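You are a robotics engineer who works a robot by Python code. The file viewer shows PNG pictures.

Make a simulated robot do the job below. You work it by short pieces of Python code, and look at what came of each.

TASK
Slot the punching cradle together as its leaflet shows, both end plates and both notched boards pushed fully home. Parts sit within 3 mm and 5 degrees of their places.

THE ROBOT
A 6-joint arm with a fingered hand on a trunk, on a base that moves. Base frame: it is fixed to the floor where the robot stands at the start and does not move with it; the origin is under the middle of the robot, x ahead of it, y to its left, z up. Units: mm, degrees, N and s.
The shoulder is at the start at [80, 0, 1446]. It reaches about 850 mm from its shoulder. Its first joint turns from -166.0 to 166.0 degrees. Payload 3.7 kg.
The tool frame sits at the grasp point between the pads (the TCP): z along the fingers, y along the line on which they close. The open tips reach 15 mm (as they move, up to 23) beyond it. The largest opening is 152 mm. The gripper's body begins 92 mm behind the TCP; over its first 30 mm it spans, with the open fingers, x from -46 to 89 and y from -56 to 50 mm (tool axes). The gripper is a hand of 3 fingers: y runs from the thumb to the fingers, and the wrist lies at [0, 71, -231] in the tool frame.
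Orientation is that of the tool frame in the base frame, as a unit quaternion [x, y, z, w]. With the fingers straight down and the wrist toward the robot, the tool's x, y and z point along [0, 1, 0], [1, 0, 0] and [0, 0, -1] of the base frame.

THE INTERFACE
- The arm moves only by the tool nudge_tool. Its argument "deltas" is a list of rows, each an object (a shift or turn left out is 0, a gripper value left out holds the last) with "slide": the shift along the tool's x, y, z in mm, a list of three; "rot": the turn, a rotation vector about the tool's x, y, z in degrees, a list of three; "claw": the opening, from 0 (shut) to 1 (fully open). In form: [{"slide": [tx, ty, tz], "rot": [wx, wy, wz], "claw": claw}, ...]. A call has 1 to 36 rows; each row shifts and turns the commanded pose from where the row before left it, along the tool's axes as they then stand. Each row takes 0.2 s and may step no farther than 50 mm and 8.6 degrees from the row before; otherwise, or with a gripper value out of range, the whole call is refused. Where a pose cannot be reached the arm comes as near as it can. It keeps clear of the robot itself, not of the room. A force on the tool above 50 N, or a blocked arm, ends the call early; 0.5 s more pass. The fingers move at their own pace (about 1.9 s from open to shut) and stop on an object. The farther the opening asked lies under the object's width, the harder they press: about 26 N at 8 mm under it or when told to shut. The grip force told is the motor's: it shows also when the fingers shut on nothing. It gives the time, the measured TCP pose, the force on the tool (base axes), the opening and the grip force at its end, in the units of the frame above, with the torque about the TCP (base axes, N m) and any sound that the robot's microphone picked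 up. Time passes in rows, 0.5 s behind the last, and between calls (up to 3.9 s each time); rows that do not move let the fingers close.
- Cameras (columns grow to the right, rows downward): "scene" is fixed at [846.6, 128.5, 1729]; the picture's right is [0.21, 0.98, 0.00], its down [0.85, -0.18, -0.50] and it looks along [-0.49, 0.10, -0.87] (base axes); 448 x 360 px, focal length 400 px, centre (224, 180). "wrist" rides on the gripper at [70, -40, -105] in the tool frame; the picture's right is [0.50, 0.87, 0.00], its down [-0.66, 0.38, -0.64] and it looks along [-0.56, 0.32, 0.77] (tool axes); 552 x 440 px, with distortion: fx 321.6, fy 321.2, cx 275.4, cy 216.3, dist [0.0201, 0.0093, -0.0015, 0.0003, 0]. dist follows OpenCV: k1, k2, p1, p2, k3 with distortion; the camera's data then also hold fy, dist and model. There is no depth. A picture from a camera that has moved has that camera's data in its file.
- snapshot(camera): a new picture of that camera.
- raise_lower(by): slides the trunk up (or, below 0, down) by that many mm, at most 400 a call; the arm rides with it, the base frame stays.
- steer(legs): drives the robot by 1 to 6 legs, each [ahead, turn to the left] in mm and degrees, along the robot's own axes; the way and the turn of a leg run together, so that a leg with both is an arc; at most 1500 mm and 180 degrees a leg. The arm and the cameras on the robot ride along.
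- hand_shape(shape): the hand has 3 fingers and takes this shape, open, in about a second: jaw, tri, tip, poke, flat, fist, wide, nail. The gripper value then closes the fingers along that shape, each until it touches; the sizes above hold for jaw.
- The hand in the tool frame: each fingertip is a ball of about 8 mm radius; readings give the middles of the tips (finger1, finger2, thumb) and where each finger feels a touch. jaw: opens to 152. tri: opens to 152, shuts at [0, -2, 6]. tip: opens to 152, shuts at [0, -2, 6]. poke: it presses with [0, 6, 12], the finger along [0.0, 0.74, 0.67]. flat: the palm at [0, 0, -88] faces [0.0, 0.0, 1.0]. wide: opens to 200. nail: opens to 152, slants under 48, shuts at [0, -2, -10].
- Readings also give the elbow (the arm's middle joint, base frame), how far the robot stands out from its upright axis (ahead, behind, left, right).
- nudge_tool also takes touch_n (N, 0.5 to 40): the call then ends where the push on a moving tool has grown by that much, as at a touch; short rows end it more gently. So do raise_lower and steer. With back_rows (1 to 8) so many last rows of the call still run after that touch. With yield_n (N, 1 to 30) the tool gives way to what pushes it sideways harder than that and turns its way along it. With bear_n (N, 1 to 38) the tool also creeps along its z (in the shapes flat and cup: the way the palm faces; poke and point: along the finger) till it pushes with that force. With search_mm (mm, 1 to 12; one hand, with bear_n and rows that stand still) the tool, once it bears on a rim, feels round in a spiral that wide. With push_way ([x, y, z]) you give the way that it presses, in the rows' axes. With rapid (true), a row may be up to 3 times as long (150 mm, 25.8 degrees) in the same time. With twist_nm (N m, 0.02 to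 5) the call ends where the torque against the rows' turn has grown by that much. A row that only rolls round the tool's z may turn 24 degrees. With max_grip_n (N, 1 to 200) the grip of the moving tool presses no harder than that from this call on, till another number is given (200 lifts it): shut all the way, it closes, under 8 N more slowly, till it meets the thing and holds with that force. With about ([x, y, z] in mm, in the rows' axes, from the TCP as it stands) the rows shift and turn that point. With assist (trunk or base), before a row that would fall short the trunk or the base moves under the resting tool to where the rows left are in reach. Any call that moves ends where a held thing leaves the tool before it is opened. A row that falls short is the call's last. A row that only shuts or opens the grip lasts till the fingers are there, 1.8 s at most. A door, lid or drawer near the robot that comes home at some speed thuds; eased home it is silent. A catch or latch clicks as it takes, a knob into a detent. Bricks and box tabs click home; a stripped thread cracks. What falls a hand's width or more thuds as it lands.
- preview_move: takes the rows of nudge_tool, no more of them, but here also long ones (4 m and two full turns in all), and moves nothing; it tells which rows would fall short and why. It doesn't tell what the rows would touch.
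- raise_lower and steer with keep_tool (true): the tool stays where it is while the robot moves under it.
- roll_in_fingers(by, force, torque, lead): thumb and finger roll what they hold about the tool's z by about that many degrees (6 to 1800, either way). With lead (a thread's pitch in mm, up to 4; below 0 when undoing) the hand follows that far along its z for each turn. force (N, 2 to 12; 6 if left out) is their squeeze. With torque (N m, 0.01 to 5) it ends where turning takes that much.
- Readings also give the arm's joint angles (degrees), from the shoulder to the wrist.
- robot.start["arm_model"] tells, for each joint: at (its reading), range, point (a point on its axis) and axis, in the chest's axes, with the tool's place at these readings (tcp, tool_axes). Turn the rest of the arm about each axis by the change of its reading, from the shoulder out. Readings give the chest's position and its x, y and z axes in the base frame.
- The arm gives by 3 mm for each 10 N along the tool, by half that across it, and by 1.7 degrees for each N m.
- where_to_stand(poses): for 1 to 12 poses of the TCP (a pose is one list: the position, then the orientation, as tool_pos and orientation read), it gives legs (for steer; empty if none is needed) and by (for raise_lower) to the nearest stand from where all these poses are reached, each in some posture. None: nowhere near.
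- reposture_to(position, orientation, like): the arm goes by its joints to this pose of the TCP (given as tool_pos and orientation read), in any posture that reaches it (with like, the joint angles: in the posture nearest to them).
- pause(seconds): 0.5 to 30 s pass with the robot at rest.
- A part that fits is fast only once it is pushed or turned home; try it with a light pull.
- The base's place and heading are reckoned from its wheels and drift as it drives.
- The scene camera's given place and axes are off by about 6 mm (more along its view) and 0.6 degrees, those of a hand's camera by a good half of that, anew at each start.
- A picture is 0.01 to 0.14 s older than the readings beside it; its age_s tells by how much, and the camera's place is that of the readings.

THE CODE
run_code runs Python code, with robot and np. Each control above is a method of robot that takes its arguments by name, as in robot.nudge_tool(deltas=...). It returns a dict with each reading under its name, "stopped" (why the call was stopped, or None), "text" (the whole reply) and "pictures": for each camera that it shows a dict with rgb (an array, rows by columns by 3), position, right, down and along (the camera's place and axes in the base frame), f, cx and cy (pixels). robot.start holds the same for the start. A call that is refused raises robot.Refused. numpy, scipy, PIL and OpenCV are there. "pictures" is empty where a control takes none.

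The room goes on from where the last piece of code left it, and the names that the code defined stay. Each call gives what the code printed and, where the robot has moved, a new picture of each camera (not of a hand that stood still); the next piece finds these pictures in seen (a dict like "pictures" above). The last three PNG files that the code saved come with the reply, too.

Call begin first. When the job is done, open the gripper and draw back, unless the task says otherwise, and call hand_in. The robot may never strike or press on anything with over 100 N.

Request:
begin()

```text
The code runs in /workdir/runs/start0.
clock: 0.0
tool_pos: [538.5, -8.0, 922.5]
orientation: [0.707, 0.708, -0.001, 0.0]
wrist_force: [-0.6, -0.7, -0.2]
ft_torque: [-0.02, -0.03, 0.01]
opening: 151.9
grip_force: 0.1
shape: jaw
fingertips: [[73.6, 42.1, 5.8], [-73.5, 41.4, 6.6], [-0.3, -84.6, 5.3]]
joint angles: [0.9, 50.2, 0.0, 24.9, -0.6, -115.2, -0.9]
elbow: [362.3, -3.1, 1254.2]
trunk travel left (down, up): [-806.0, 34.0]
robot x, y, heading: [0.4, 3.6, 0.1]
stands out: [660.0, 268.0, 304.0, 304.0]
chest position: [0.1, 0.4, 1445.9]
chest axes: [[1.0, 0.0, 0.0], [0.0, 1.0, 0.0], [0.0, 0.0, 1.0]]
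at 0 s; pictures: scene, wrist
```

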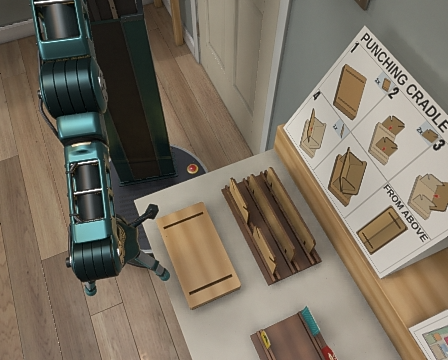

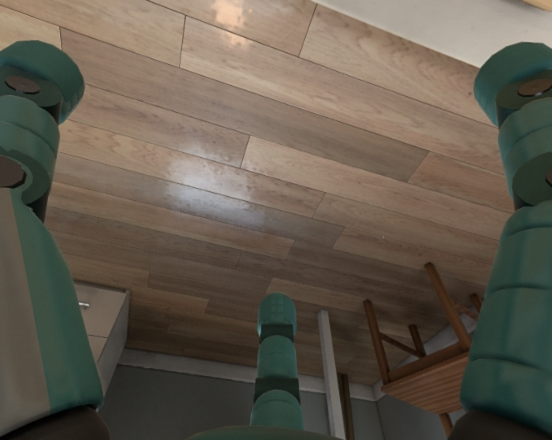

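```python
import numpy as np, cv2, json
from PIL import Image
for k,v in robot.start.items():
    if k!='pictures': print(k, v)
for k,v in robot.start['pictures'].items():
    print(k,{a:(b if a!='rgb' else b.shape) for a,b in v.items()})
im=robot.start['pictures']['scene']['rgb']
Image.fromarray(im).resize((448*3,360*3),Image.LANCZOS).save('s.png')
Image.fromarray(im[20:290,270:448]).resize((178*5,270*5),Image.LANCZOS).save('l.png')
```

```text
stopped None
text clock: 0.0
tool_pos: [538.5, -8.0, 922.5]
orientation: [0.707, 0.708, -0.001, 0.0]
wrist_force: [-0.6, -0.7, -0.2]
ft_torque: [-0.02, -0.03, 0.01]
opening: 151.9
grip_force: 0.1
shape: jaw
fingertips: [[73.6, 42.1, 5.8], [-73.5, 41.4, 6.6], [-0.3, -84.6, 5.3]]
joint angles: [0.9, 50.2, 0.0, 24.9, -0.6, -115.2, -0.9]
elbow: [362.3, -3.1, 1254.2]
trunk travel left (down, up): [-806.0, 34.0]
robot x, y, heading: [0.4, 3.6, 0.1]
stands out: [660.0, 268.0, 304.0, 304.0]
chest position: [0.1, 0.4, 1445.9]
chest axes: [[1.0, 0.0, 0.0], [0.0, 1.0, 0.0], [0.0, 0.0, 1.0]]
clock 0.0
tool_pos [538.5, -8.0, 922.5]
orientation [0.707, 0.708, -0.001, 0.0]
wrist_force [-0.6, -0.7, -0.2]
ft_torque [-0.02, -0.03, 0.01]
opening 151.9
grip_force 0.1
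shape jaw
fingertips [[73.6, 42.1, 5.8], [-73.5, 41.4, 6.6], [-0.3, -84.6, 5.3]]
joint angles [0.9, 50.2, 0.0, 24.9, -0.6, -115.2, -0.9]
elbow [362.3, -3.1, 1254.2]
trunk travel left (down, up) [-806.0, 34.0]
robot x, y, heading [0.4, 3.6, 0.1]
stands out [660.0, 268.0, 304.0, 304.0]
chest position [0.1, 0.4, 1445.9]
chest axes [[1.0, 0.0, 0.0], [0.0, 1.0, 0.0], [0.0, 0.0, 1.0]]
arm_model {'at': [0.87, 50.25, 0.0, 24.92, -0.62, -115.17, -0.94], 'range': [[-164.0, 164.0], [-66.0, 124.0], [0.0, 0.0], [2.0, 147.0], [-164.0, 164.0], [-115.0, 55.0], [-172.0, 172.0]], 'point': [[79.9, 0.0, 98.3], [79.9, 0.0, 0.1], [158.7, -1.2, -65.4], [364.7, -4.3, -191.2], [436.7, -5.4, -246.5], [608.7, -8.1, -292.1], [563.7, -8.1, -345.7]], 'axis': [[0.0, 0.0, -1.0], [-0.0152, -0.9999, 0.0], [0.0, 0.0, 0.0], [-0.0152, -0.9999, 0.0], [0.9666, -0.0147, -0.2559], [-0.0125, -0.9999, 0.0105], [-0.6427, 0.0, -0.7661]], 'slides': [False, False, False, False, False, False, False], 'tcp': [538.0, -8.1, -522.6], 'tool_axes': [[-0.0001, 1.0, 0.0], [1.0, 0.0001, 0.0001], [0.0001, 0.0, -1.0]]}
scene {'position': array([ 846.6,  128.5, 1729. ]), 'right': array([0.2069, 0.9784, 0.    ]), 'down': array([ 0.8491, -0.1795, -0.4967]), 'along': array([-0.486 ,  0.1027, -0.8679]), 'f': 400.0, 'cx': 224.0, 'cy': 180.0, 'age_s': 0.121, 'rgb': (360, 448, 3)}
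wrist {'position': array([ 497.7,   62.4, 1027.5]), 'right': array([0.8659, 0.5003, 0.0016]), 'down': array([ 0.3823, -0.6637,  0.6429]), 'along': array([ 0.3227, -0.5561, -0.7659]), 'f': 321.6, 'cx': 275.4, 'cy': 216.3, 'fy': 321.2, 'dist': array([ 0.0201,  0.0093, -0.0015,  0.0003,  0.    ]), 'model': 'radial', 'age_s': 0.044, 'rgb': (440, 552, 3)}
at 0 s; pictures: s.png, l.png
```

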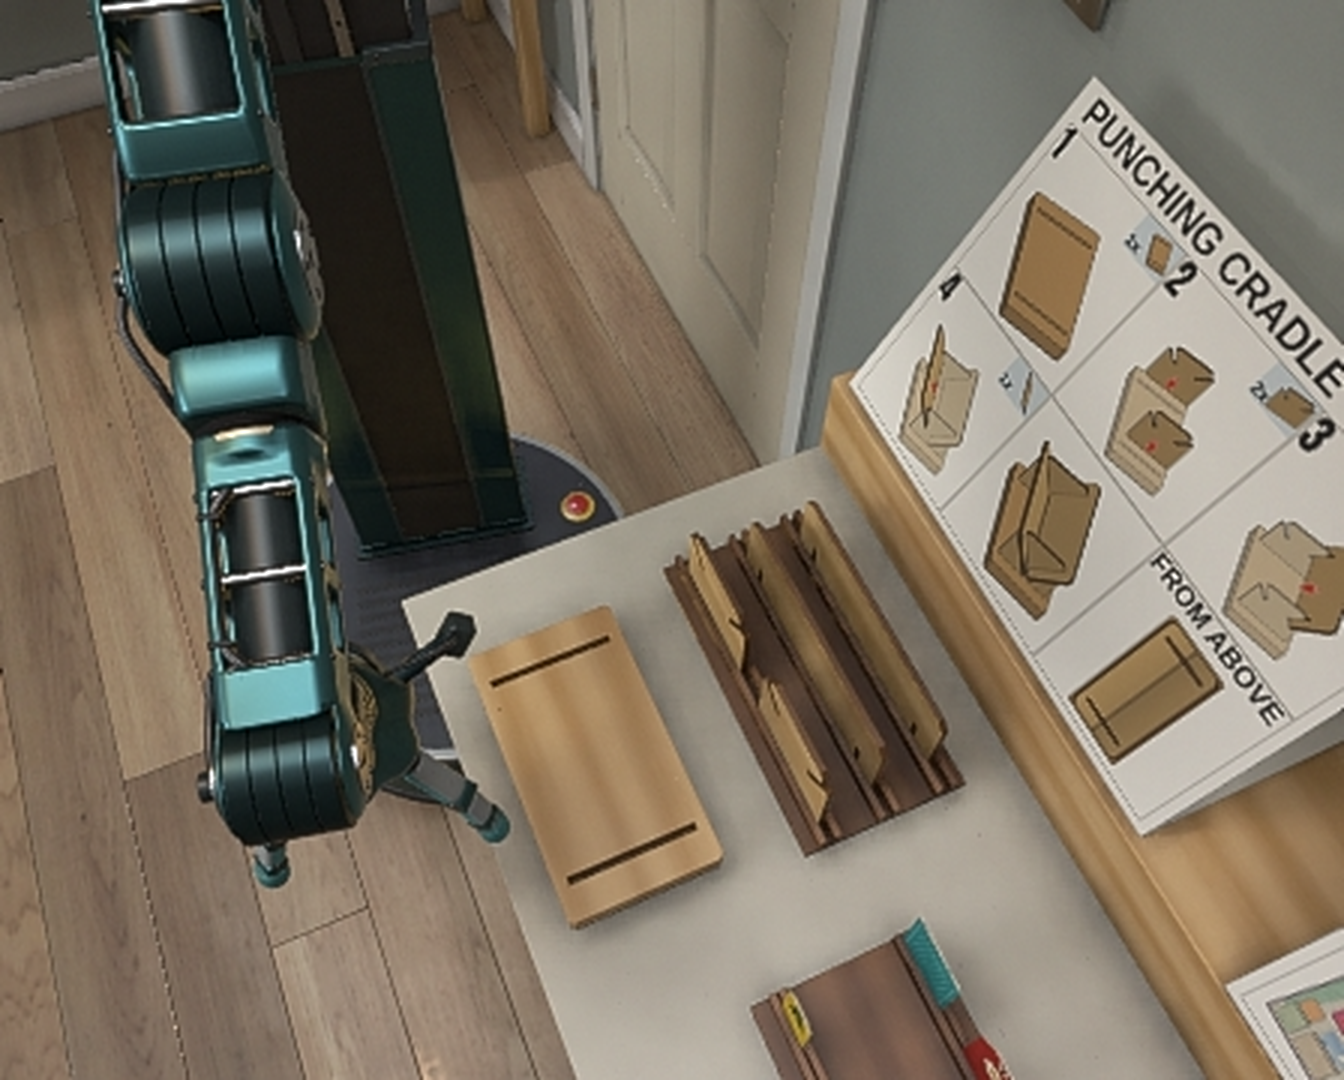

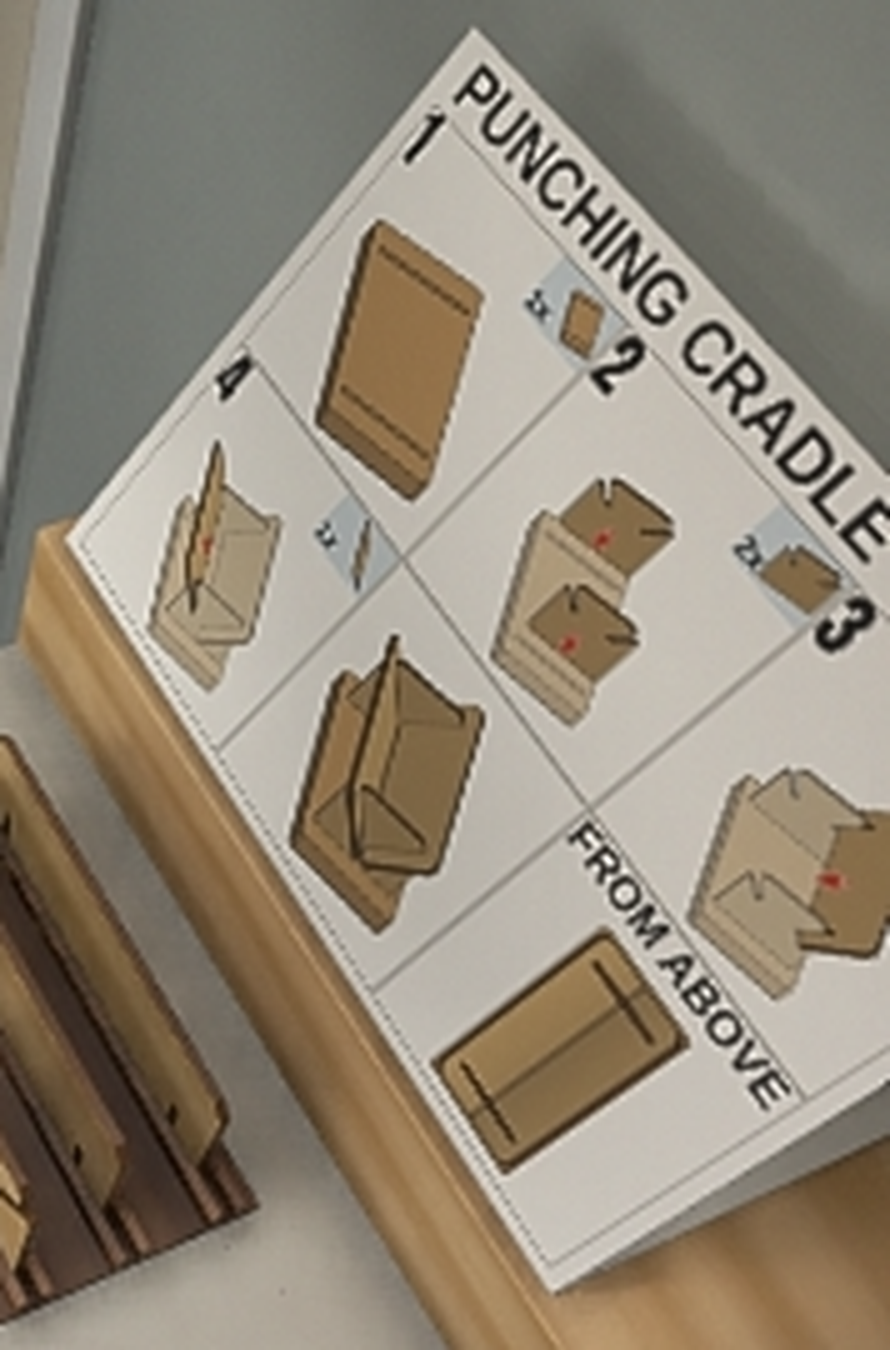

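```python
from scipy.spatial.transform import Rotation as Ro
np.set_printoptions(precision=2,suppress=True,linewidth=150)
def unit(v): v=np.array(v,float); return v/np.linalg.norm(v)
def ray(p,u,v):
    if 'dist' in p:
        K=np.array([[p['f'],0,p['cx']],[0,p['fy'],p['cy']],[0,0,1]])
        x,y=cv2.undistortPoints(np.array([[[u,v]]],float),K,np.array(p['dist']))[0,0]
    else: x,y=(u-p['cx'])/p['f'],(v-p['cy'])/p['f']
    return np.array(p['position']),unit(p['along']+x*p['right']+y*p['down'])
def onz(p,u,v,z):
    o,d=ray(p,u,v); return o+d*(z-o[2])/d[2]
def proj(p,X):
    X=np.atleast_2d(np.array(X,float))-p['position']
    c=np.stack([X@p['right'],X@p['down'],X@p['along']],1)
    x=c[:,0]/c[:,2];y=c[:,1]/c[:,2]
    if 'dist' in p:
        k1,k2,p1,p2,k3=p['dist'];r2=x*x+y*y;s=1+k1*r2+k2*r2*r2
        x,y=x*s+2*p1*x*y+p2*(r2+2*x*x),y*s+p1*(r2+2*y*y)+2*p2*x*y
    return np.stack([x*p['f']+p['cx'],y*p.get('fy',p['f'])+p['cy']],1)
def tri(obs):
    A=np.zeros((3,3));b=np.zeros(3)
    for p,u,v in obs:
        o,d=ray(p,u,v);M=np.eye(3)-np.outer(d,d);A+=M;b+=M@o
    X=np.linalg.solve(A,b)
    return X,[float(np.linalg.norm(proj(p,X)[0]-[u,v])) for p,u,v in obs]
S0=robot.start['pictures']['scene'];W0=robot.start['pictures']['wrist']
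for z in (700,750,800,850,900):
    print(z,'scene edge',onz(S0,134,200,z),onz(S0,193,360,z),'wrist',onz(W0,410,0,z),onz(W0,552,50,z))
    print('   base',[onz(S0,u/3,v/3,z)[:2] for u,v in [(470,660),(607,606),(722,858),(575,925)]])
Image.fromarray(W0['rgb']).resize((1104,880),Image.LANCZOS).save('w.png')
```

```text
700 scene edge [281.7  -17.21 700.  ] [733.52  77.68 700.  ] wrist [614.94  86.64 700.  ] [755.04 121.04 700.  ]
   base [array([357.74,  38.84]), array([328.77, 174.28]), array([586.79, 227.23]), array([615.9 ,  94.47])]
750 scene edge [309.14 -10.13 750.  ] [739.01  80.15 750.  ] wrist [597.04  82.94 750.  ] [715.75 112.08 750.  ]
   base [array([381.5,  43.2]), array([353.93, 172.06]), array([599.41, 222.43]), array([627.11,  96.12])]
800 scene edge [336.59  -3.05 800.  ] [744.51  82.62 800.  ] wrist [579.14  79.24 800.  ] [676.46 103.13 800.  ]
   base [array([405.25,  47.56]), array([379.09, 169.83]), array([612.04, 217.63]), array([638.32,  97.77])]
850 scene edge [364.04   4.03 850.  ] [750.    85.09 850.  ] wrist [561.24  75.54 850.  ] [637.18  94.18 850.  ]
   base [array([429.01,  51.91]), array([404.26, 167.61]), array([624.66, 212.84]), array([649.53,  99.43])]
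900 scene edge [391.49  11.11 900.  ] [755.5   87.56 900.  ] wrist [543.34  71.84 900.  ] [597.89  85.23 900.  ]
   base [array([452.76,  56.27]), array([429.42, 165.38]), array([637.29, 208.04]), array([660.74, 101.08])]
at 0 s; pictures: w.png
```

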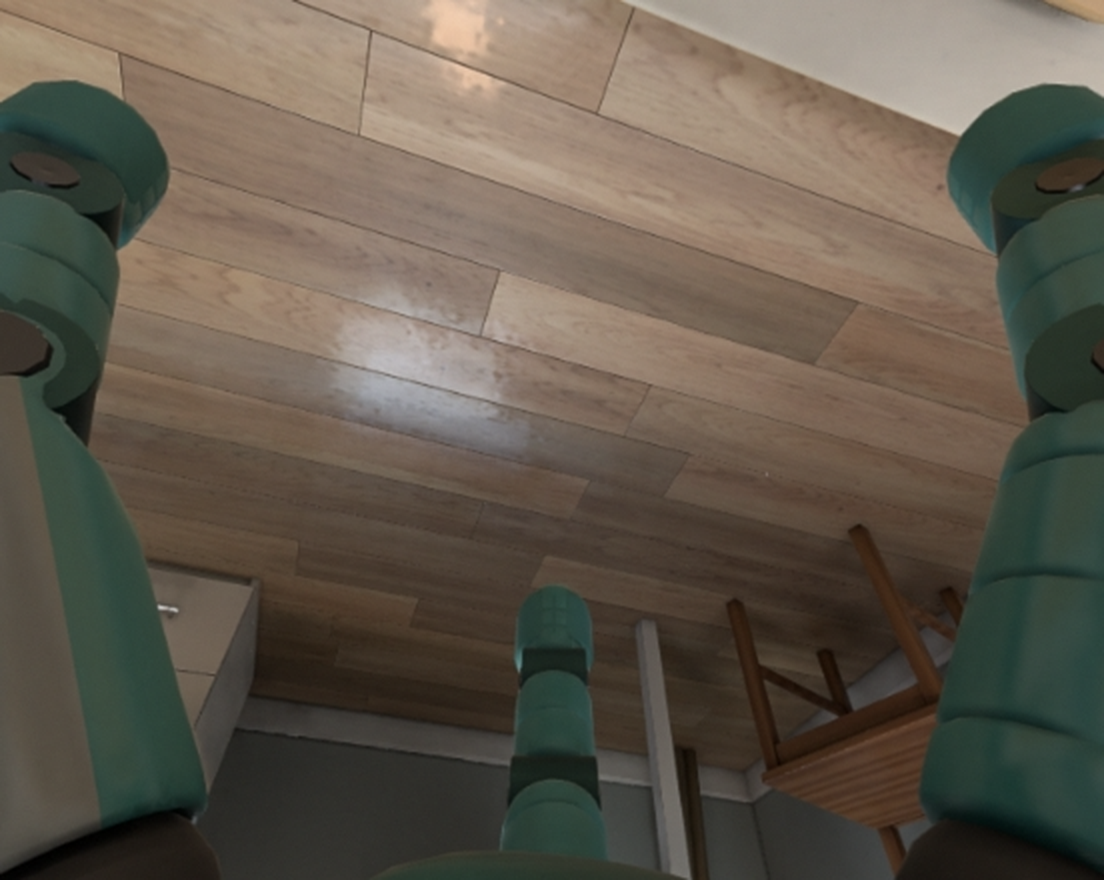

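```python
for z in (650,700,750,800,850,900):
    a,b=onz(S0,134,200,z),onz(S0,193,360,z);n=unit([-(b-a)[1],(b-a)[0],0])
    print(z,[(onz(W0,u,v,z)-a)@n for u,v in [(310,0),(480,68)]], np.degrees(np.arctan2((b-a)[1],(b-a)[0])), onz(W0,545,10,z))
```

```text
650 [np.float64(5.053258103522062), np.float64(4.149502372200144)] 11.860881496986542 [753.38 147.14 650.  ]
700 [np.float64(7.706172894087545), np.float64(6.922119908636064)] 11.860881496986542 [719.52 135.91 700.  ]
750 [np.float64(10.359087684653007), np.float64(9.694737445071992)] 11.860881496986543 [685.65 124.69 750.  ]
800 [np.float64(13.012002475218448), np.float64(12.467354981507865)] 11.860881496986545 [651.79 113.47 800.  ]
850 [np.float64(15.664917265783906), np.float64(15.239972517943789)] 11.860881496986547 [617.92 102.24 850.  ]
900 [np.float64(18.317832056349353), np.float64(18.0125900543797)] 11.860881496986542 [584.06  91.02 900.  ]
at 0 s; pictures: none, as the robot has not moved
```

```python
from scipy.optimize import least_squares
AM=robot.start['arm_model']
last=dict(robot.start)
def fk(q,chest=None):
    R=np.eye(3);t=np.zeros(3);pts=[]
    for i in range(7):
        ax=np.array(AM['axis'][i]);p=np.array(AM['point'][i])
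        pts.append(R@p+t)
        if np.linalg.norm(ax)<.5: continue
        Ri=Ro.from_rotvec(unit(ax)*np.radians(q[i]-AM['at'][i])).as_matrix()
        t=R@(p-Ri@p)+t;R=R@Ri
    c=np.array(last['chest position'] if chest is None else chest);A=np.array(last['chest axes']).T
    return A@(R@np.array(AM['tcp'])+t)+c, A@R@np.array(AM['tool_axes']).T,[A@p+c for p in pts]
IDX=[0,1,3,4,5,6]
def ik(P,R,q0=None,chest=None):
    q0=np.array(last['joint angles'] if q0 is None else q0,float)
    lo=np.array([AM['range'][i][0] for i in IDX]);hi=np.array([AM['range'][i][1] for i in IDX])
    def f(x):
        q=q0.copy();q[IDX]=x;p,r,_=fk(q,chest)
        return np.r_[p-P,Ro.from_matrix(r@R.T).as_rotvec()*300]
    s=least_squares(f,np.clip(q0[IDX],lo+.01,hi-.01),bounds=(lo,hi))
    q=q0.copy();q[IDX]=s.x
    return q,np.linalg.norm(s.fun)
def pose(r=None):
    r=r or last
    return np.array(r['tool_pos'],float),Ro.from_quat(r['orientation']).as_matrix()
def upd(r,show=True):
    global last
    last={**last,**r}
    if show: print('pos',r['tool_pos'],'q',r['orientation'],'F',r['wrist_force'],'T',r['ft_torque'],'open',r['opening'],'grip',r['grip_force'],'J',r['joint angles'],'stopped',r['stopped'],{k:r[k] for k in r if k not in robot.start})
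    return r
def rows_to(P,R,P0=None,R0=None,step=30,astep=6,claw=None):
    if P0 is None: P0,R0=pose()
    rv=Ro.from_matrix(R0.T@R).as_rotvec()
    n=max(1,int(np.ceil(max(np.linalg.norm(P-P0)/step,np.degrees(np.linalg.norm(rv))/astep))))
    rows=[];Rc=R0
    for i in range(n):
        row={'slide':[float(a) for a in Rc.T@((P-P0)/n)],'rot':[float(a) for a in np.degrees(rv/n)]}
        if claw is not None: row['claw']=claw
        rows.append(row);Rc=Rc@Ro.from_rotvec(rv/n).as_matrix()
    return rows
def go(P,R=None,step=30,astep=6,claw=None,show=True,**kw):
    P=np.array(P,float)
    if R is None: R=pose()[1]
    rows=rows_to(P,R,step=step,astep=astep,claw=claw)
    for i in range(0,len(rows),36):
        r=upd(robot.nudge_tool(deltas=rows[i:i+36],**kw),show)
        if r['stopped']: break
    p,rr=pose()
    if show: print('  err',P-p,np.degrees(Ro.from_matrix(R@rr.T).as_rotvec()))
    return r
def Rdown(yaw):
    # yaw = heading of the tool's y axis
    a=np.radians(yaw);y=np.array([np.cos(a),np.sin(a),0]);z=np.array([0,0,-1.]);return np.stack([np.cross(y,z),y,z],1)
print(Rdown(0))
for yaw in range(-180,181,30):
    print(yaw,[ (ik(np.array([520,140,z]),Rdown(yaw),q0=[0,40,0,40,0,-80,yaw*.9])) for z in (900,1050)])
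```

```text
[[-0.  1.  0.]
 [ 1.  0.  0.]
 [ 0.  0. -1.]]
-180 [(array([ -20.72,   16.54,    0.  ,   81.47,  -15.11,  -60.76, -156.33]), np.float64(2.9588118046208727e-13)), (array([ -20.72,   23.32,    0.  ,  104.82,  -13.15,  -90.03, -163.85]), np.float64(6.045848706899134e-13))]
-150 [(array([ -25.83,   14.99,    0.  ,   80.96,  -10.  ,  -55.13, -172.  ]), np.float64(75.3106199162301)), (array([ -24.  ,   21.65,    0.  ,  106.02,   -3.87,  -86.96, -172.  ]), np.float64(91.18640691111759))]
-120 [(array([ -37.24,   11.8 ,    0.  ,   72.28,  -22.84,  -39.36, -172.  ]), np.float64(191.9308255061044)), (array([ -16.67,   28.95,    0.  ,  120.81,   28.09, -113.75, -172.  ]), np.float64(219.68045106710628))]
-90 [(array([ -8.9 ,  26.27,   0.  ,  65.96,  39.54, -86.01,  98.26]), np.float64(2.930507723798493e-13)), (array([  -8.9 ,   30.85,    0.  ,   91.31,   42.15, -108.88,  117.88]), np.float64(2.3794581937271506e-13))]
-60 [(array([ -9.36,  34.79,   0.  ,  50.78,  37.6 , -99.61,  71.13]), np.float64(3.9369305932488813e-13)), (array([ -10.48,   38.12,    0.  ,   72.21,   43.54, -115.  ,   90.5 ]), np.float64(38.488555332535284))]
-30 [(array([ -11.75,   45.55,    0.  ,   29.49,   26.36, -105.41,   41.85]), np.float64(3.379447901712118e-13)), (array([ -11.73,   71.31,    0.  ,    2.  ,   26.66, -109.81,   42.73]), np.float64(51.555028172023626))]
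0 [(array([ -15.3 ,   53.26,    0.  ,   13.5 ,   10.11, -104.68,   14.49]), np.float64(7.229093907561666)), (array([ -15.46,   71.17,    0.  ,    2.  ,   10.8 , -115.  ,   16.6 ]), np.float64(40.126378485107395))]
30 [(array([ -19.24,   53.32,    0.  ,   13.5 ,   -7.15, -105.25,  -10.23]), np.float64(8.21188173300212)), (array([ -19.09,   71.02,    0.  ,    2.  ,   -7.66, -115.  ,  -11.77]), np.float64(40.213250785817706))]
60 [(array([ -22.91,   48.31,    0.  ,   23.57,  -23.59, -104.44,  -36.29]), np.float64(4.114638117283206e-13)), (array([ -22.92,   71.39,    0.  ,    2.  ,  -24.24, -111.46,  -38.37]), np.float64(48.513334656621936))]
90 [(array([ -25.56,   36.45,    0.  ,   47.64,  -36.26, -101.37,  -66.26]), np.float64(1.5161039220909658e-13)), (array([ -24.2 ,   41.33,    0.  ,   64.59,  -42.  , -115.  ,  -84.18]), np.float64(48.86878856356239))]
120 [(array([-22.27,  52.56,   0.  ,   2.  , 135.41,  55.  , 105.72]), np.float64(70.67972380080963)), (array([ 25.32, -20.87,   0.  , 117.3 ,  37.86, -38.17, 172.  ]), np.float64(354.48038456817443))]
150 [(array([ -6.14,  43.36,   0.  ,   2.  ,  37.73,  -2.81, 172.  ]), np.float64(184.11545990224042)), (array([ -20.  ,   29.48,    0.  ,  122.48,  -34.08, -115.  ,  172.  ]), np.float64(235.02671454824994))]
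180 [(array([ -7.32,  14.52,   0.  ,  80.29,  11.63, -53.53, 172.  ]), np.float64(96.48557300431702)), (array([ -9.98,  21.32,   0.  , 106.44,   3.24, -86.84, 172.  ]), np.float64(113.8196724137716))]
at 0 s; pictures: none, as the robot has not moved
```

```python
P,R=pose()
rows=rows_to(np.array([530,-30,915]),Rdown(162))
print(robot.preview_move(deltas=rows)['text'])
q=None
for yaw in range(0,163,18):
    q,e=ik(P+(np.array([530,-30,915])-P)*yaw/162,Rdown(yaw),q);print(yaw,q,round(e,1))
```

```text
every row is in reach
fingertips at the last pose, as now bent (base frame): [[467.0, -86.0, 909.0], [512.0, 52.0, 909.0], [609.0, -56.0, 909.0]]
0 [   0.9    50.89    0.     23.33   -0.63 -114.23   -0.96] 0.0
18 [  -1.21   48.56    0.     28.07  -11.82 -115.    -18.07] 0.6
36 [  -3.15   43.8     0.     37.77  -22.62 -115.    -36.31] 0.7
54 [  -4.78   38.45    0.     48.26  -31.68 -112.04  -54.65] 0.0
72 [  -5.89   33.33    0.     57.68  -37.67 -105.9   -71.9 ] 0.0
90 [ -6.31  28.33   0.    66.38 -40.14 -97.68 -88.21] 0.0
108 [  -5.86   23.69    0.     74.04  -38.96  -88.24 -104.26] 0.0
126 [  -4.43   19.64    0.     80.34  -33.97  -78.55 -121.12] 0.0
144 [  -1.99   16.5     0.     84.96  -24.92  -69.88 -140.02] 0.0
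162 [   1.27   14.55    0.     87.67  -11.89  -63.93 -161.75] 0.0
at 0 s; pictures: scene, wrist
```

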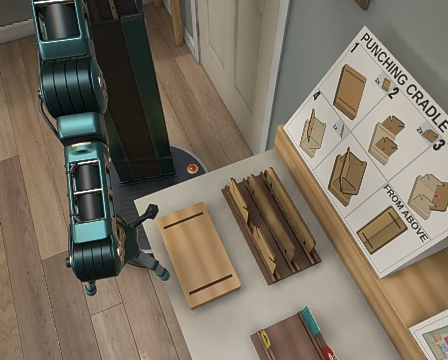

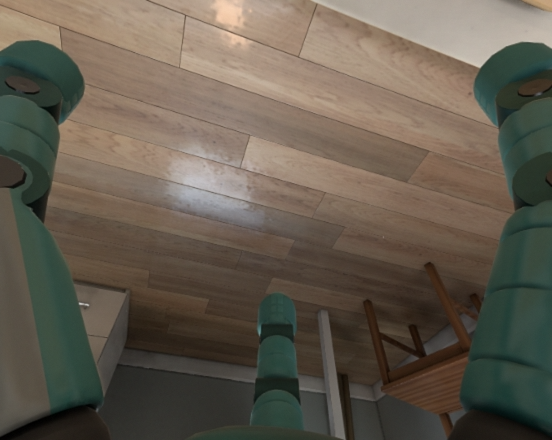

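```python
go([530,-30,915],Rdown(160))
go([520,20,1000],Rdown(160))
V={}
def snap(name,cam='wrist',scale=2,save=True):
    r=robot.snapshot(camera=cam);p=r['pictures'][cam];V[name]=p
    if 'tool_pos' in r: upd(r,False)
    p['tool']=pose()
    if save: Image.fromarray(p['rgb']).resize((p['rgb'].shape[1]*scale,p['rgb'].shape[0]*scale),Image.LANCZOS).save(name+'.png')
    return p
p=snap('a1');print({a:b for a,b in p.items() if a!='rgb'})
```

```text
pos [529.9, -29.1, 915.5] q [-0.574, 0.819, 0.002, 0.001] F [-0.3, 0.8, -0.2] T [-0.03, -0.03, 0.0] open 151.9 grip 0.1 J [0.9, 14.8, 0.0, 87.6, -13.3, -64.6, -159.3] stopped None {"joints allow a turn about the tool's z of": [120.0, -10.0]}
  err [ 0.1 -0.9 -0.5] [-0.25 -0.04 -0.05]
pos [518.3, 23.1, 1000.2] q [-0.572, 0.82, -0.004, -0.001] F [0.6, 1.0, 0.0] T [-0.01, -0.01, 0.0] open 151.9 grip 0.0 J [-7.3, 16.7, 0.0, 103.6, -17.6, -83.8, -156.5] stopped None {"joints allow a turn about the tool's z of": [70.0, -10.0]}
  err [ 1.7 -3.1 -0.2] [0.44 0.17 0.2 ]
{'position': array([ 532. ,  -56. , 1104.9]), 'right': array([-0.99, -0.17, -0.  ]), 'down': array([-0.13,  0.76,  0.64]), 'along': array([-0.11,  0.63, -0.77]), 'f': 321.6, 'cx': 275.4, 'cy': 216.3, 'fy': 321.2, 'dist': array([ 0.02,  0.01, -0.  ,  0.  ,  0.  ]), 'model': 'radial', 'age_s': 0.045, 'tool': (array([ 518.3,   23.1, 1000.2]), array([[-0.35, -0.94,  0.  ],
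       [-0.94,  0.35, -0.01],
       [ 0.01, -0.01, -1.  ]]))}
at 7 s; pictures: scene, wrist, a1.png
```

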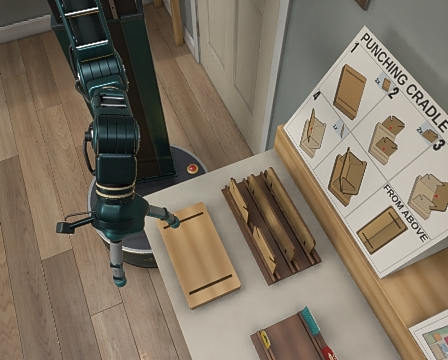

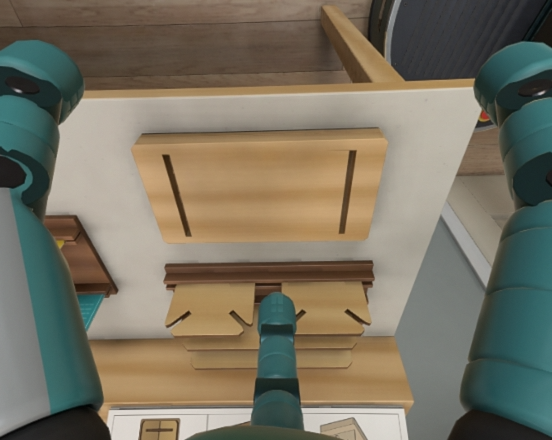

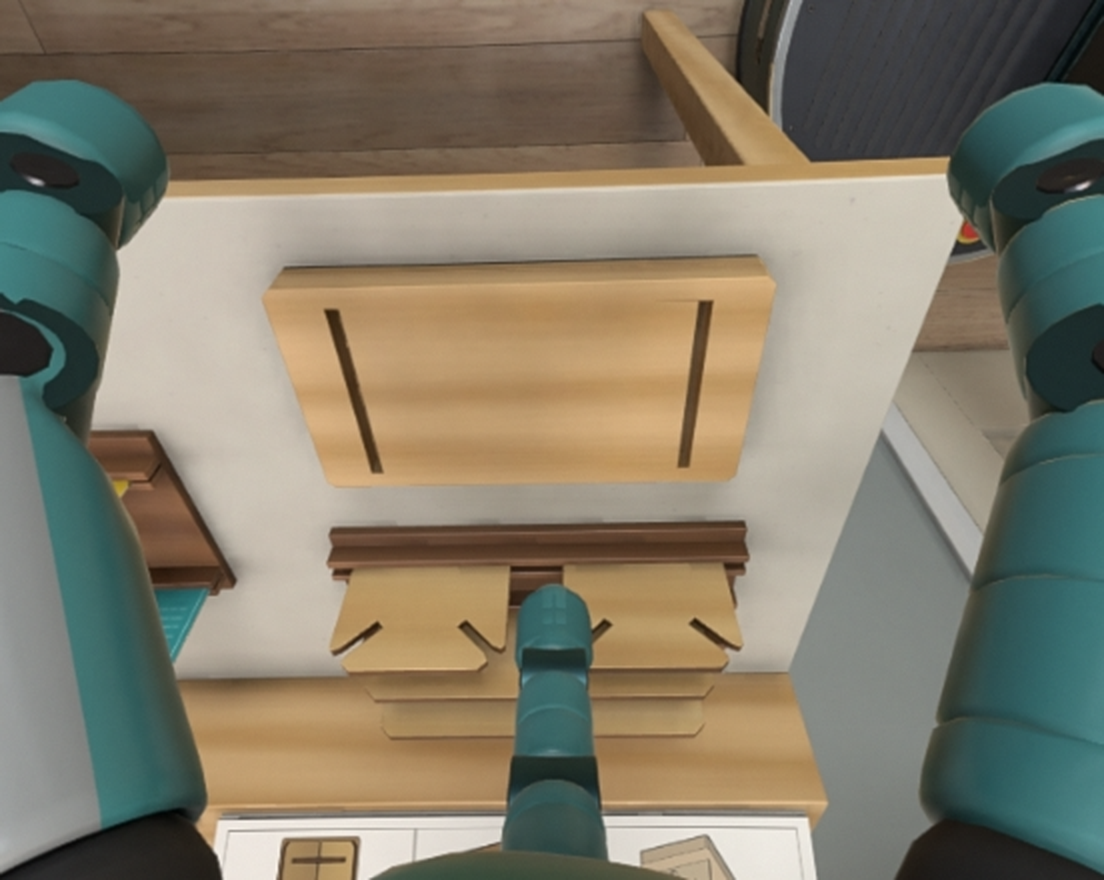

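```python
def rot(ax,deg): return Ro.from_rotvec(unit(ax)*np.radians(deg)).as_matrix()
Z=np.array([0,0,1.])
U=np.array([np.cos(np.radians(11.9)),np.sin(np.radians(11.9)),0]);Vv=np.cross(Z,U)
print('base corners',[tri([(S0,a/3,b/3),(V['a1'],c/2,d/2)]) for (a,b),(c,d) in [((491,684),(707,301)),((609,638),(684,467)),((568,881),(331,310)),((696,826),(377,472))]])
print('leaflet corner',tri([(S0,850/3,385/3),(V['a1'],808/2,817/2)]),tri([(S0,1143/3,835/3),(V['a1'],218/2,820/2)]))
R=rot(U,45)@Rdown(162)
print(ik(np.array([490,170,1080]),R))
```

```text
base corners [(array([446.79,  66.13, 848.9 ]), [2.2463407701658045, 6.074505824763201]), (array([426.35, 164.36, 848.18]), [2.1579892697944048, 4.9379971162609015]), (array([611.12, 102.64, 840.37]), [2.471110898982673, 6.21451689876299]), (array([590.41, 202.43, 841.36]), [2.290133860216506, 4.628989282764985])]
leaflet corner (array([278.28, 397.91, 928.35]), [1.8984561114154794, 3.9725462653278814]) (array([683.48, 490.56, 923.3 ]), [1.885144580645159, 2.691479991466151])
(array([  -3.26,   20.02,    0.  ,  107.26,   23.35,  -93.72, -136.24]), np.float64(4.224961965741846e-13))
at 7 s; pictures: none, as the robot has not moved
```

```python
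go([500,100,1100],rot(U,25)@Rdown(162))
go([470,230,1130],rot(U,55)@Rdown(162))
p=snap('a2',save=False)
def save(name,p=None,scale=2,box=None,flip=True):
    p=p or V[name];im=p['rgb']
    if box: im=im[box[1]:box[3],box[0]:box[2]]
    if flip: im=im[::-1,::-1]
    Image.fromarray(np.ascontiguousarray(im)).resize((int(im.shape[1]*scale),int(im.shape[0]*scale)),Image.LANCZOS).save(name+'.png')
save('a2',scale=2.5)
```

```text
pos [500.6, 94.1, 1098.5] q [-0.574, 0.79, 0.197, 0.087] F [0.8, 0.4, 0.7] T [-0.02, 0.01, 0.02] open 151.9 grip 0.0 J [-2.8, 24.7, 0.0, 113.7, 7.1, -104.9, -147.7] stopped None {"joints allow a turn about the tool's z of": [20.0, -30.0]}
  err [-0.6  5.9  1.5] [ 0.15 -0.09 -0.03]
pos [471.2, 231.3, 1131.6] q [-0.519, 0.717, 0.425, 0.189] F [0.1, -0.9, 0.5] T [-0.03, 0.03, -0.03] open 151.9 grip 0.1 J [-8.2, 20.9, 0.0, 112.2, 28.9, -95.4, -123.5] stopped None {"joints allow a turn about the tool's z of": [30.0, -40.0]}
  err [-1.2 -1.3 -1.6] [-0.4  -0.27  0.11]
at 10 s; pictures: scene, wrist, a2.png
```

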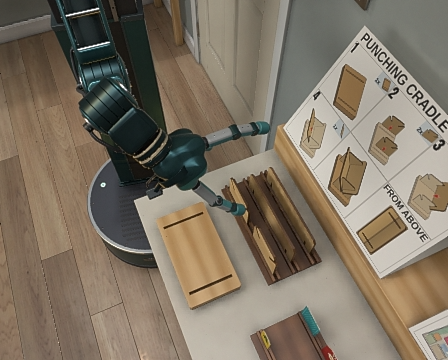

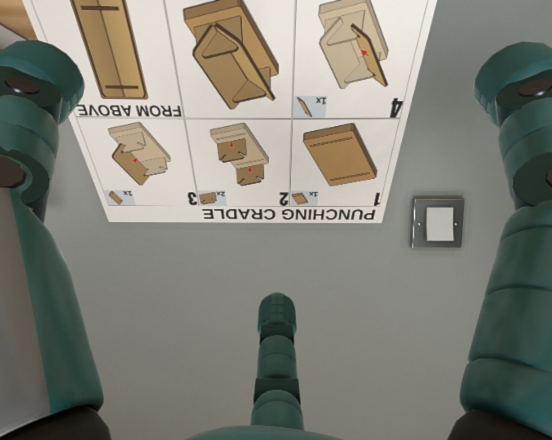

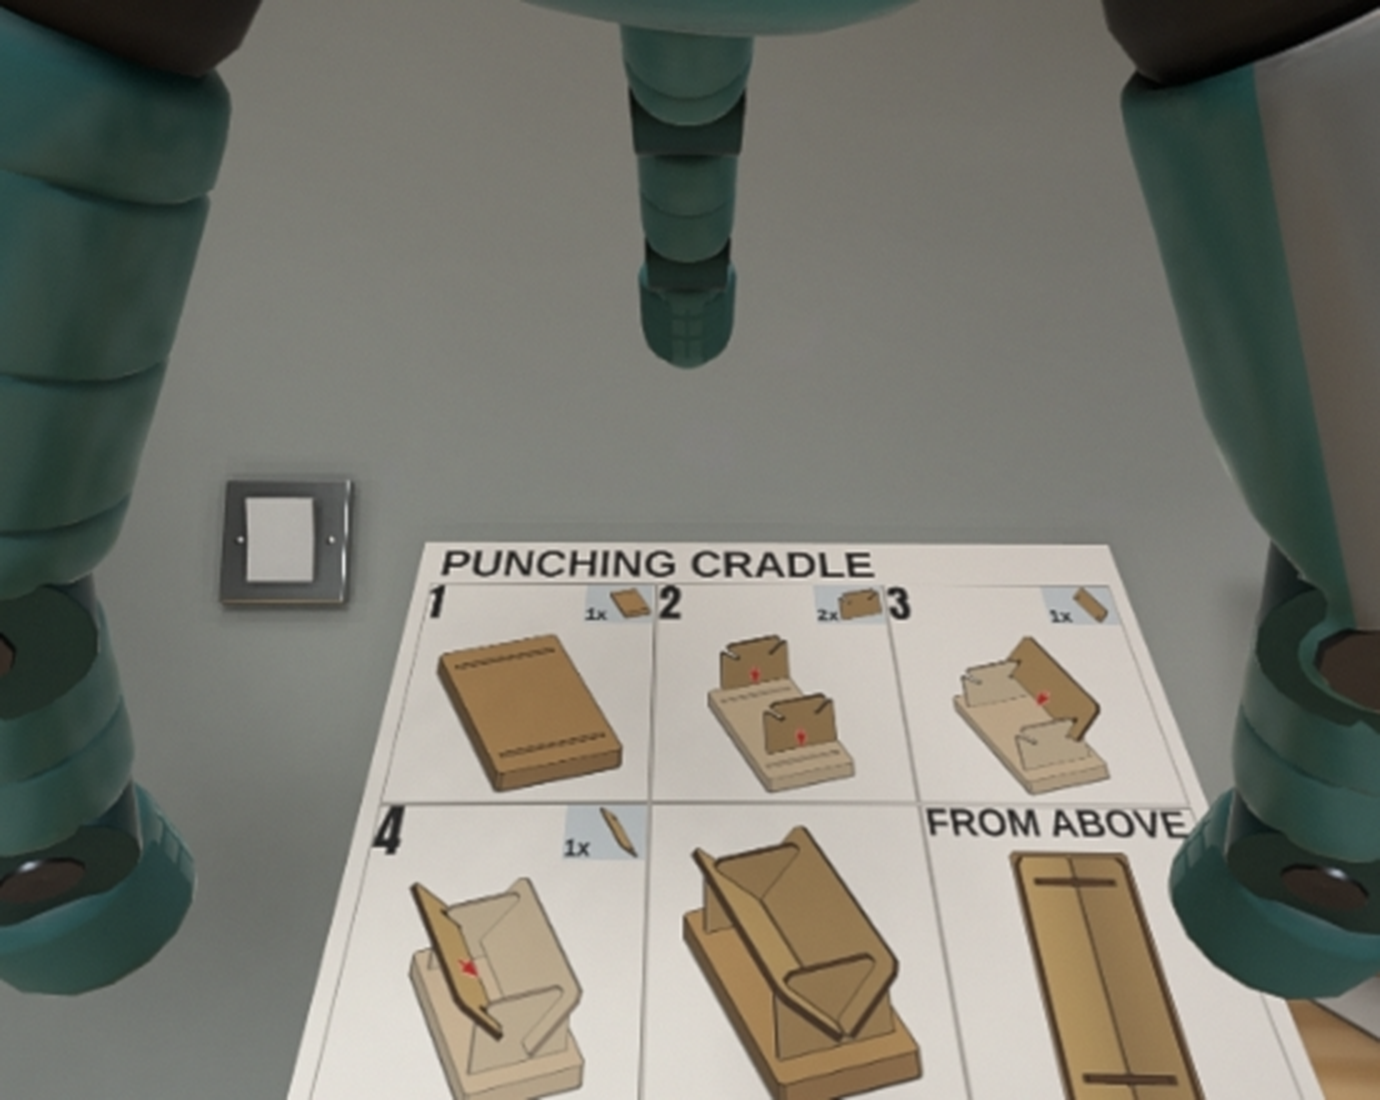

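```python
def unflip(u,v,scale,box=(0,0,552,440)):
    return box[2]-u/scale-0.5, box[3]-v/scale-0.5
print(tri([(S0,1094/3,78/3),(V['a2'],*unflip(425,542,2.5))]))
r=robot.pause(seconds=1);upd(r);print(r['text'])
print(V['a2']['tool'])
```

```text
(array([ 243.26,  546.72, 1179.97]), [1.1266576919024298, 1.588276303357585])
pos [471.2, 231.5, 1131.4] q [-0.519, 0.718, 0.424, 0.19] F [0.6, 0.4, -0.8] T [0.01, 0.03, 0.0] open 151.9 grip 0.1 J [-8.3, 20.9, 0.0, 112.2, 28.8, -95.3, -123.6] stopped None {'mean force': [-0.09, 0.07, 0.0]}
clock: 11.2
tool_pos: [471.2, 231.5, 1131.4]
orientation: [-0.519, 0.718, 0.424, 0.19]
wrist_force: [0.6, 0.4, -0.8]
mean force: [-0.09, 0.07, 0.0]
ft_torque: [0.01, 0.03, 0.0]
opening: 151.9
grip_force: 0.1
shape: jaw
fingertips: [[73.6, 42.1, 5.8], [-73.5, 41.4, 6.6], [-0.3, -84.6, 5.3]]
joint angles: [-8.3, 20.9, 0.0, 112.2, 28.8, -95.3, -123.6]
elbow: [236.6, 22.4, 1137.5]
trunk travel left (down, up): [-806.0, 34.0]
robot x, y, heading: [0.4, 3.6, 0.1]
stands out: [561.0, 268.0, 304.0, 304.0]
chest position: [-0.0, 0.5, 1445.9]
chest axes: [[1.0, 0.0, 0.0], [0.0, 1.0, -0.0001], [0.0, 0.0001, 1.0]]
(array([ 471.2,  231.3, 1131.6]), array([[-0.39, -0.91, -0.17],
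       [-0.58,  0.1 ,  0.81],
       [-0.71,  0.41, -0.57]]))
at 11 s; pictures: scene, wrist
```

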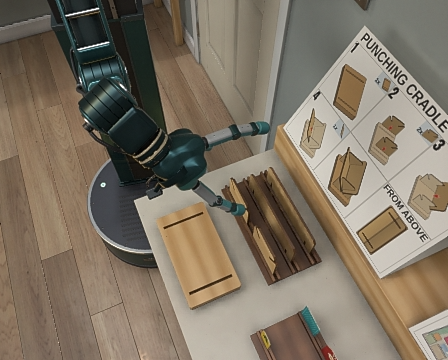

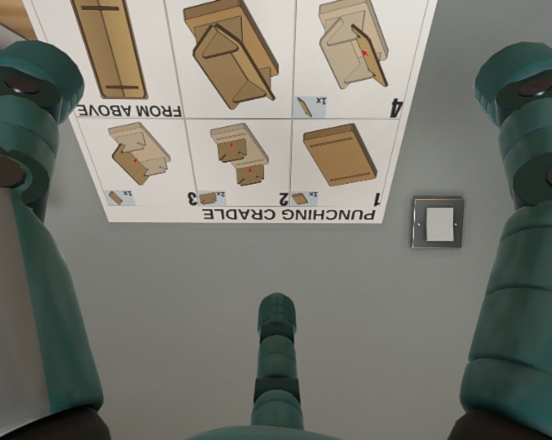

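```python
CAMT=np.array([70,-40,-105.])
def camgo(C,R,**kw): return go(np.array(C)-R@CAMT,R,**kw)
R=rot(U,25)@Rdown(162)
C=np.array([500,292,1190.])
P=C-R@CAMT;print(P,ik(P,R))
nl=unit([0.18,-0.85,0.5])
for t in ([73,42,6],[-73,42,6],[0,-84,6]): print((P+R@np.array(t)-np.array([463,518,1053]))@nl,P+R@np.array(t))
```

```text
[ 476.    406.96 1128.91] (array([ -43.34,   42.06,    0.  ,   86.73,  -15.34,  -97.81, -117.3 ]), np.float64(5.992208210217071e-12))
153.71146180356027 [ 412.15  356.88 1105.58]
81.03201620096559 [ 459.71  484.13 1159.07]
153.5636801919102 [ 554.55  387.33 1105.78]
at 11 s; pictures: none, as the robot has not moved
```

```python
go(P,R)
p=snap('a3',save=False);save('a3',scale=2.6)
```

```text
pos [473.1, 405.2, 1130.2] q [-0.577, 0.788, 0.196, 0.089] F [0.0, -0.3, 0.5] T [-0.03, 0.0, 0.02] open 151.9 grip 0.0 J [-43.5, 41.8, 0.0, 87.8, -15.5, -98.3, -117.8] stopped None {"joints allow a turn about the tool's z of": [30.0, -60.0]}
  err [ 2.9   1.76 -1.29] [ 0.09  0.25 -0.38]
at 13 s; pictures: scene, wrist, a3.png
```

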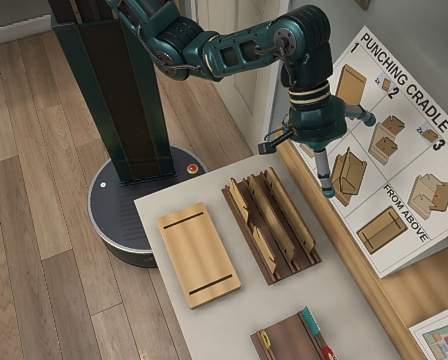

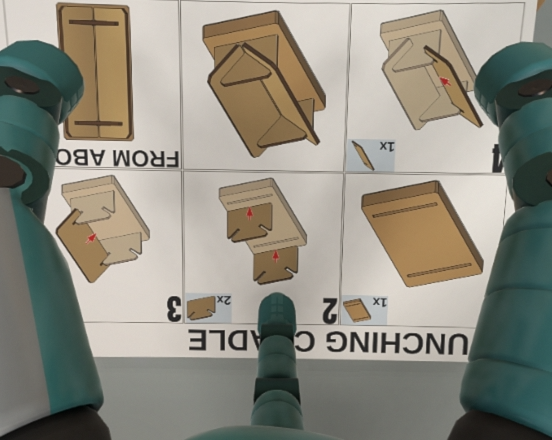

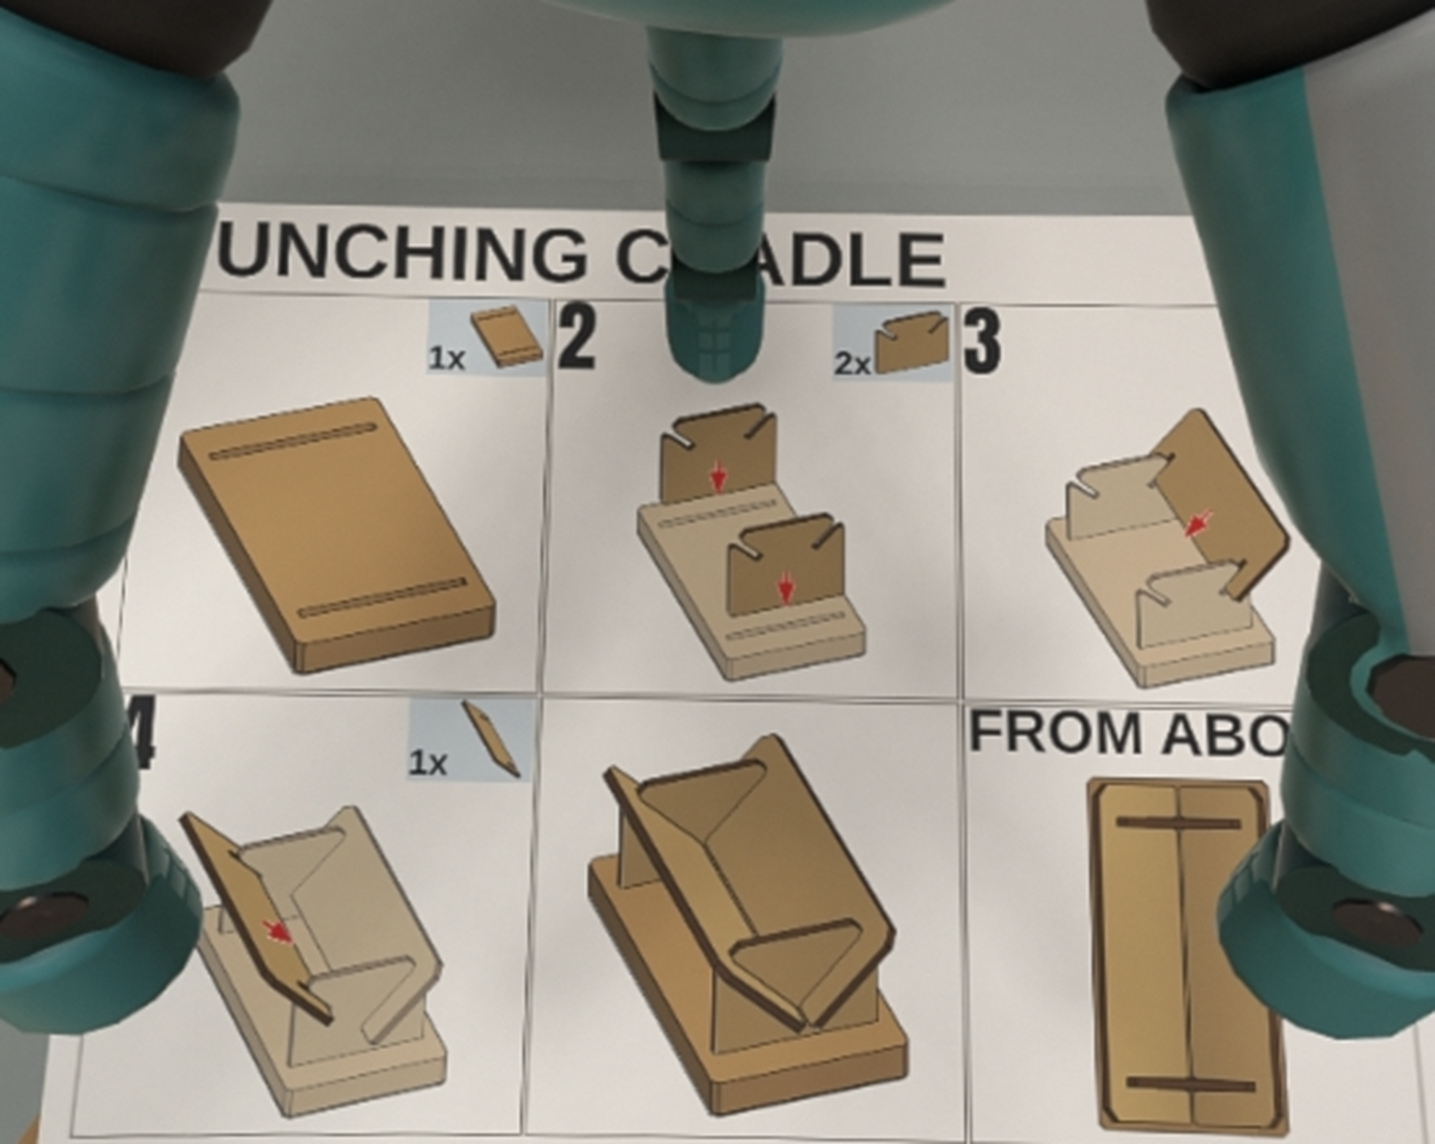

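```python
O=np.array([518.5,134,0.])
def W(u,v,z): return O+U*u+Vv*v+Z*z
def T(X): X=np.array(X,float)-O; return np.stack([X@U,X@Vv,X@Z],-1)
CA=unit([-0.56,0.32,0.77])
def lookR(head,off):
    # camera looks to heading 'head' (base frame), 'off' degrees from straight down
    h=np.array([np.cos(np.radians(head)),np.sin(np.radians(head)),0])
    return rot(np.cross(h,Z),off-40)@Rdown(head+60)
def lookpose(X,head,off,d):
    R=lookR(head,off);C=np.array(X)-d*(R@CA);return C-R@CAMT,R
def info(P,R,q0=None):
    q,e=ik(P,R,q0);_,_,pts=fk(q)
    print('q',q,'e %.1f'%e,'tips',[T(P+R@np.array(t)).round() for t in ([73,42,6],[-73,42,6],[0,-84,6])],'wrist',T(pts[5]).round(),'cam',T(P+R@CAMT).round());return q
views={'b1':(W(0,130,880),102,30,280),'b2':(W(0,-10,845),102,5,260),'b3':(W(0,0,845),60,30,260),'b4':(W(0,150,880),50,40,280),'b5':(W(0,150,880),12,35,290),'b6':(W(0,10,845),12,35,290)}
q=None
for k,v in views.items(): print(k,end=' ');q=info(*lookpose(*v),q)
```

```text
b1 q [ -34.75   24.91    0.     89.18  -39.05  -88.59 -138.64] e 0.0 tips [array([ -73.,    9., 1007.]), array([ -0., 133., 985.]), array([  73.,    9., 1007.])] wrist [ -62.  126. 1226.] cam [  -1.  -10. 1123.]
b2 q [ -35.78   23.43    0.     72.77  -61.8   -79.82 -135.86] e 0.0 tips [array([-73., -65., 991.]), array([ -0.,  39., 919.]), array([ 72., -64., 991.])] wrist [ -62.  134. 1140.] cam [  -1.  -32. 1104.]
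b3 q [ -23.62   22.24    0.     81.98  -46.88 -101.69 -110.7 ] e 0.0 tips [array([-129.,  -34.,  954.]), array([  9.,  10., 932.]), array([ -20., -131.,  954.])] wrist [ -42.   46. 1174.] cam [ -87.  -96. 1070.]
b4 q [ -39.12   22.2     0.     88.41  -43.05 -115.    -90.  ] e 27.5 tips [array([-157.,  120.,  984.]), array([-12., 141., 984.]), array([-66.,   6., 984.])] wrist [ -84.  151. 1203.] cam [-142.   40. 1095.]
b5 q [ -43.05   65.53    0.      2.    -17.35 -113.51  -31.09] e 56.3 tips [array([-138.,  223., 1004.]), array([-12., 150., 993.]), array([-137.,   77., 1004.])] wrist [  17.  246. 1204.] cam [-166.  151. 1118.]
b6 q [ -27.06   59.8     0.      2.    -26.63 -105.86  -43.94] e 82.9 tips [array([-138.,   83.,  969.]), array([-12.,  10., 958.]), array([-137.,  -63.,  969.])] wrist [  52.   97. 1150.] cam [-166.   11. 1083.]
at 13 s; pictures: none, as the robot has not moved
```

```python
P,R=lookpose(*views['b1'])
go(P+Z*60,R);go(P,R);go(P,R)
snap('b1',save=False);save('b1',scale=2.6)
P,R=lookpose(*views['b2']);go(P,R);upd(robot.pause(seconds=.5))
snap('b2',save=False);save('b2',scale=2.6)
P,R=lookpose(*views['b3']);go(P,R);upd(robot.pause(seconds=.5))
snap('b3',save=False);save('b3',scale=2.6)
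```

```text
pos [508.3, 185.6, 1061.4] q [-0.584, 0.807, -0.079, -0.037] F [0.1, -0.3, -0.2] T [0.02, 0.04, -0.04] open 151.9 grip 0.0 J [-34.9, 28.9, 0.0, 95.8, -39.4, -97.1, -145.2] stopped None {"joints allow a turn about the tool's z of": [40.0, -30.0]}
  err [-0.69 -1.39  3.8 ] [ 0.04 -0.17  0.23]
pos [506.7, 186.2, 1006.9] q [-0.584, 0.807, -0.079, -0.037] F [0.0, 0.5, -0.1] T [-0.02, 0.0, -0.01] open 151.9 grip 0.0 J [-35.0, 25.3, 0.0, 89.0, -39.1, -89.2, -138.6] stopped None {"joints allow a turn about the tool's z of": [50.0, -30.0]}
  err [ 0.91 -1.99 -1.7 ] [ 0.04 -0.17  0.23]
pos [508.6, 184.5, 1005.5] q [-0.588, 0.804, -0.076, -0.034] F [-1.1, 0.0, 0.5] T [0.02, 0.02, 0.01] open 151.9 grip 0.0 J [-34.4, 24.9, 0.0, 89.6, -38.4, -88.6, -139.1] stopped None {"joints allow a turn about the tool's z of": [50.0, -30.0]}
  err [-0.99 -0.29 -0.3 ] [-0.42 -0.14 -0.36]
pos [524.1, 106.0, 972.9] q [-0.56, 0.771, -0.277, -0.121] F [0.2, 0.4, -0.2] T [0.02, -0.01, 0.0] open 151.9 grip 0.1 J [-35.7, 23.1, 0.0, 73.6, -62.0, -79.7, -136.2] stopped None {"joints allow a turn about the tool's z of": [70.0, -30.0]}
  err [-0.46  1.88 -1.12] [ 0.14  0.27 -0.06]
pos [523.9, 106.3, 973.2] q [-0.561, 0.771, -0.277, -0.12] F [0.6, -0.8, 0.3] T [-0.02, 0.01, -0.01] open 151.9 grip 0.2 J [-35.7, 23.1, 0.0, 73.7, -61.9, -79.7, -136.2] stopped None {'mean force': [0.11, 0.0, -0.22]}
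pos [482.4, 74.6, 953.2] q [-0.255, 0.963, -0.064, -0.062] F [-0.5, 0.2, 0.4] T [0.0, 0.03, -0.01] open 151.9 grip 0.0 J [-23.8, 22.4, 0.0, 81.7, -47.2, -101.9, -110.3] stopped None {"joints allow a turn about the tool's z of": [20.0, -60.0]}
  err [ 1.45  0.15 -0.33] [0.29 0.05 0.32]
pos [482.4, 74.9, 953.2] q [-0.255, 0.963, -0.064, -0.062] F [0.2, -0.8, -0.1] T [0.01, 0.02, -0.03] open 151.9 grip 0.0 J [-23.9, 22.5, 0.0, 81.6, -47.2, -101.9, -110.3] stopped None {'mean force': [-0.15, 0.44, -0.05]}
at 21 s; pictures: scene, wrist, b1.png, b2.png, b3.png
```

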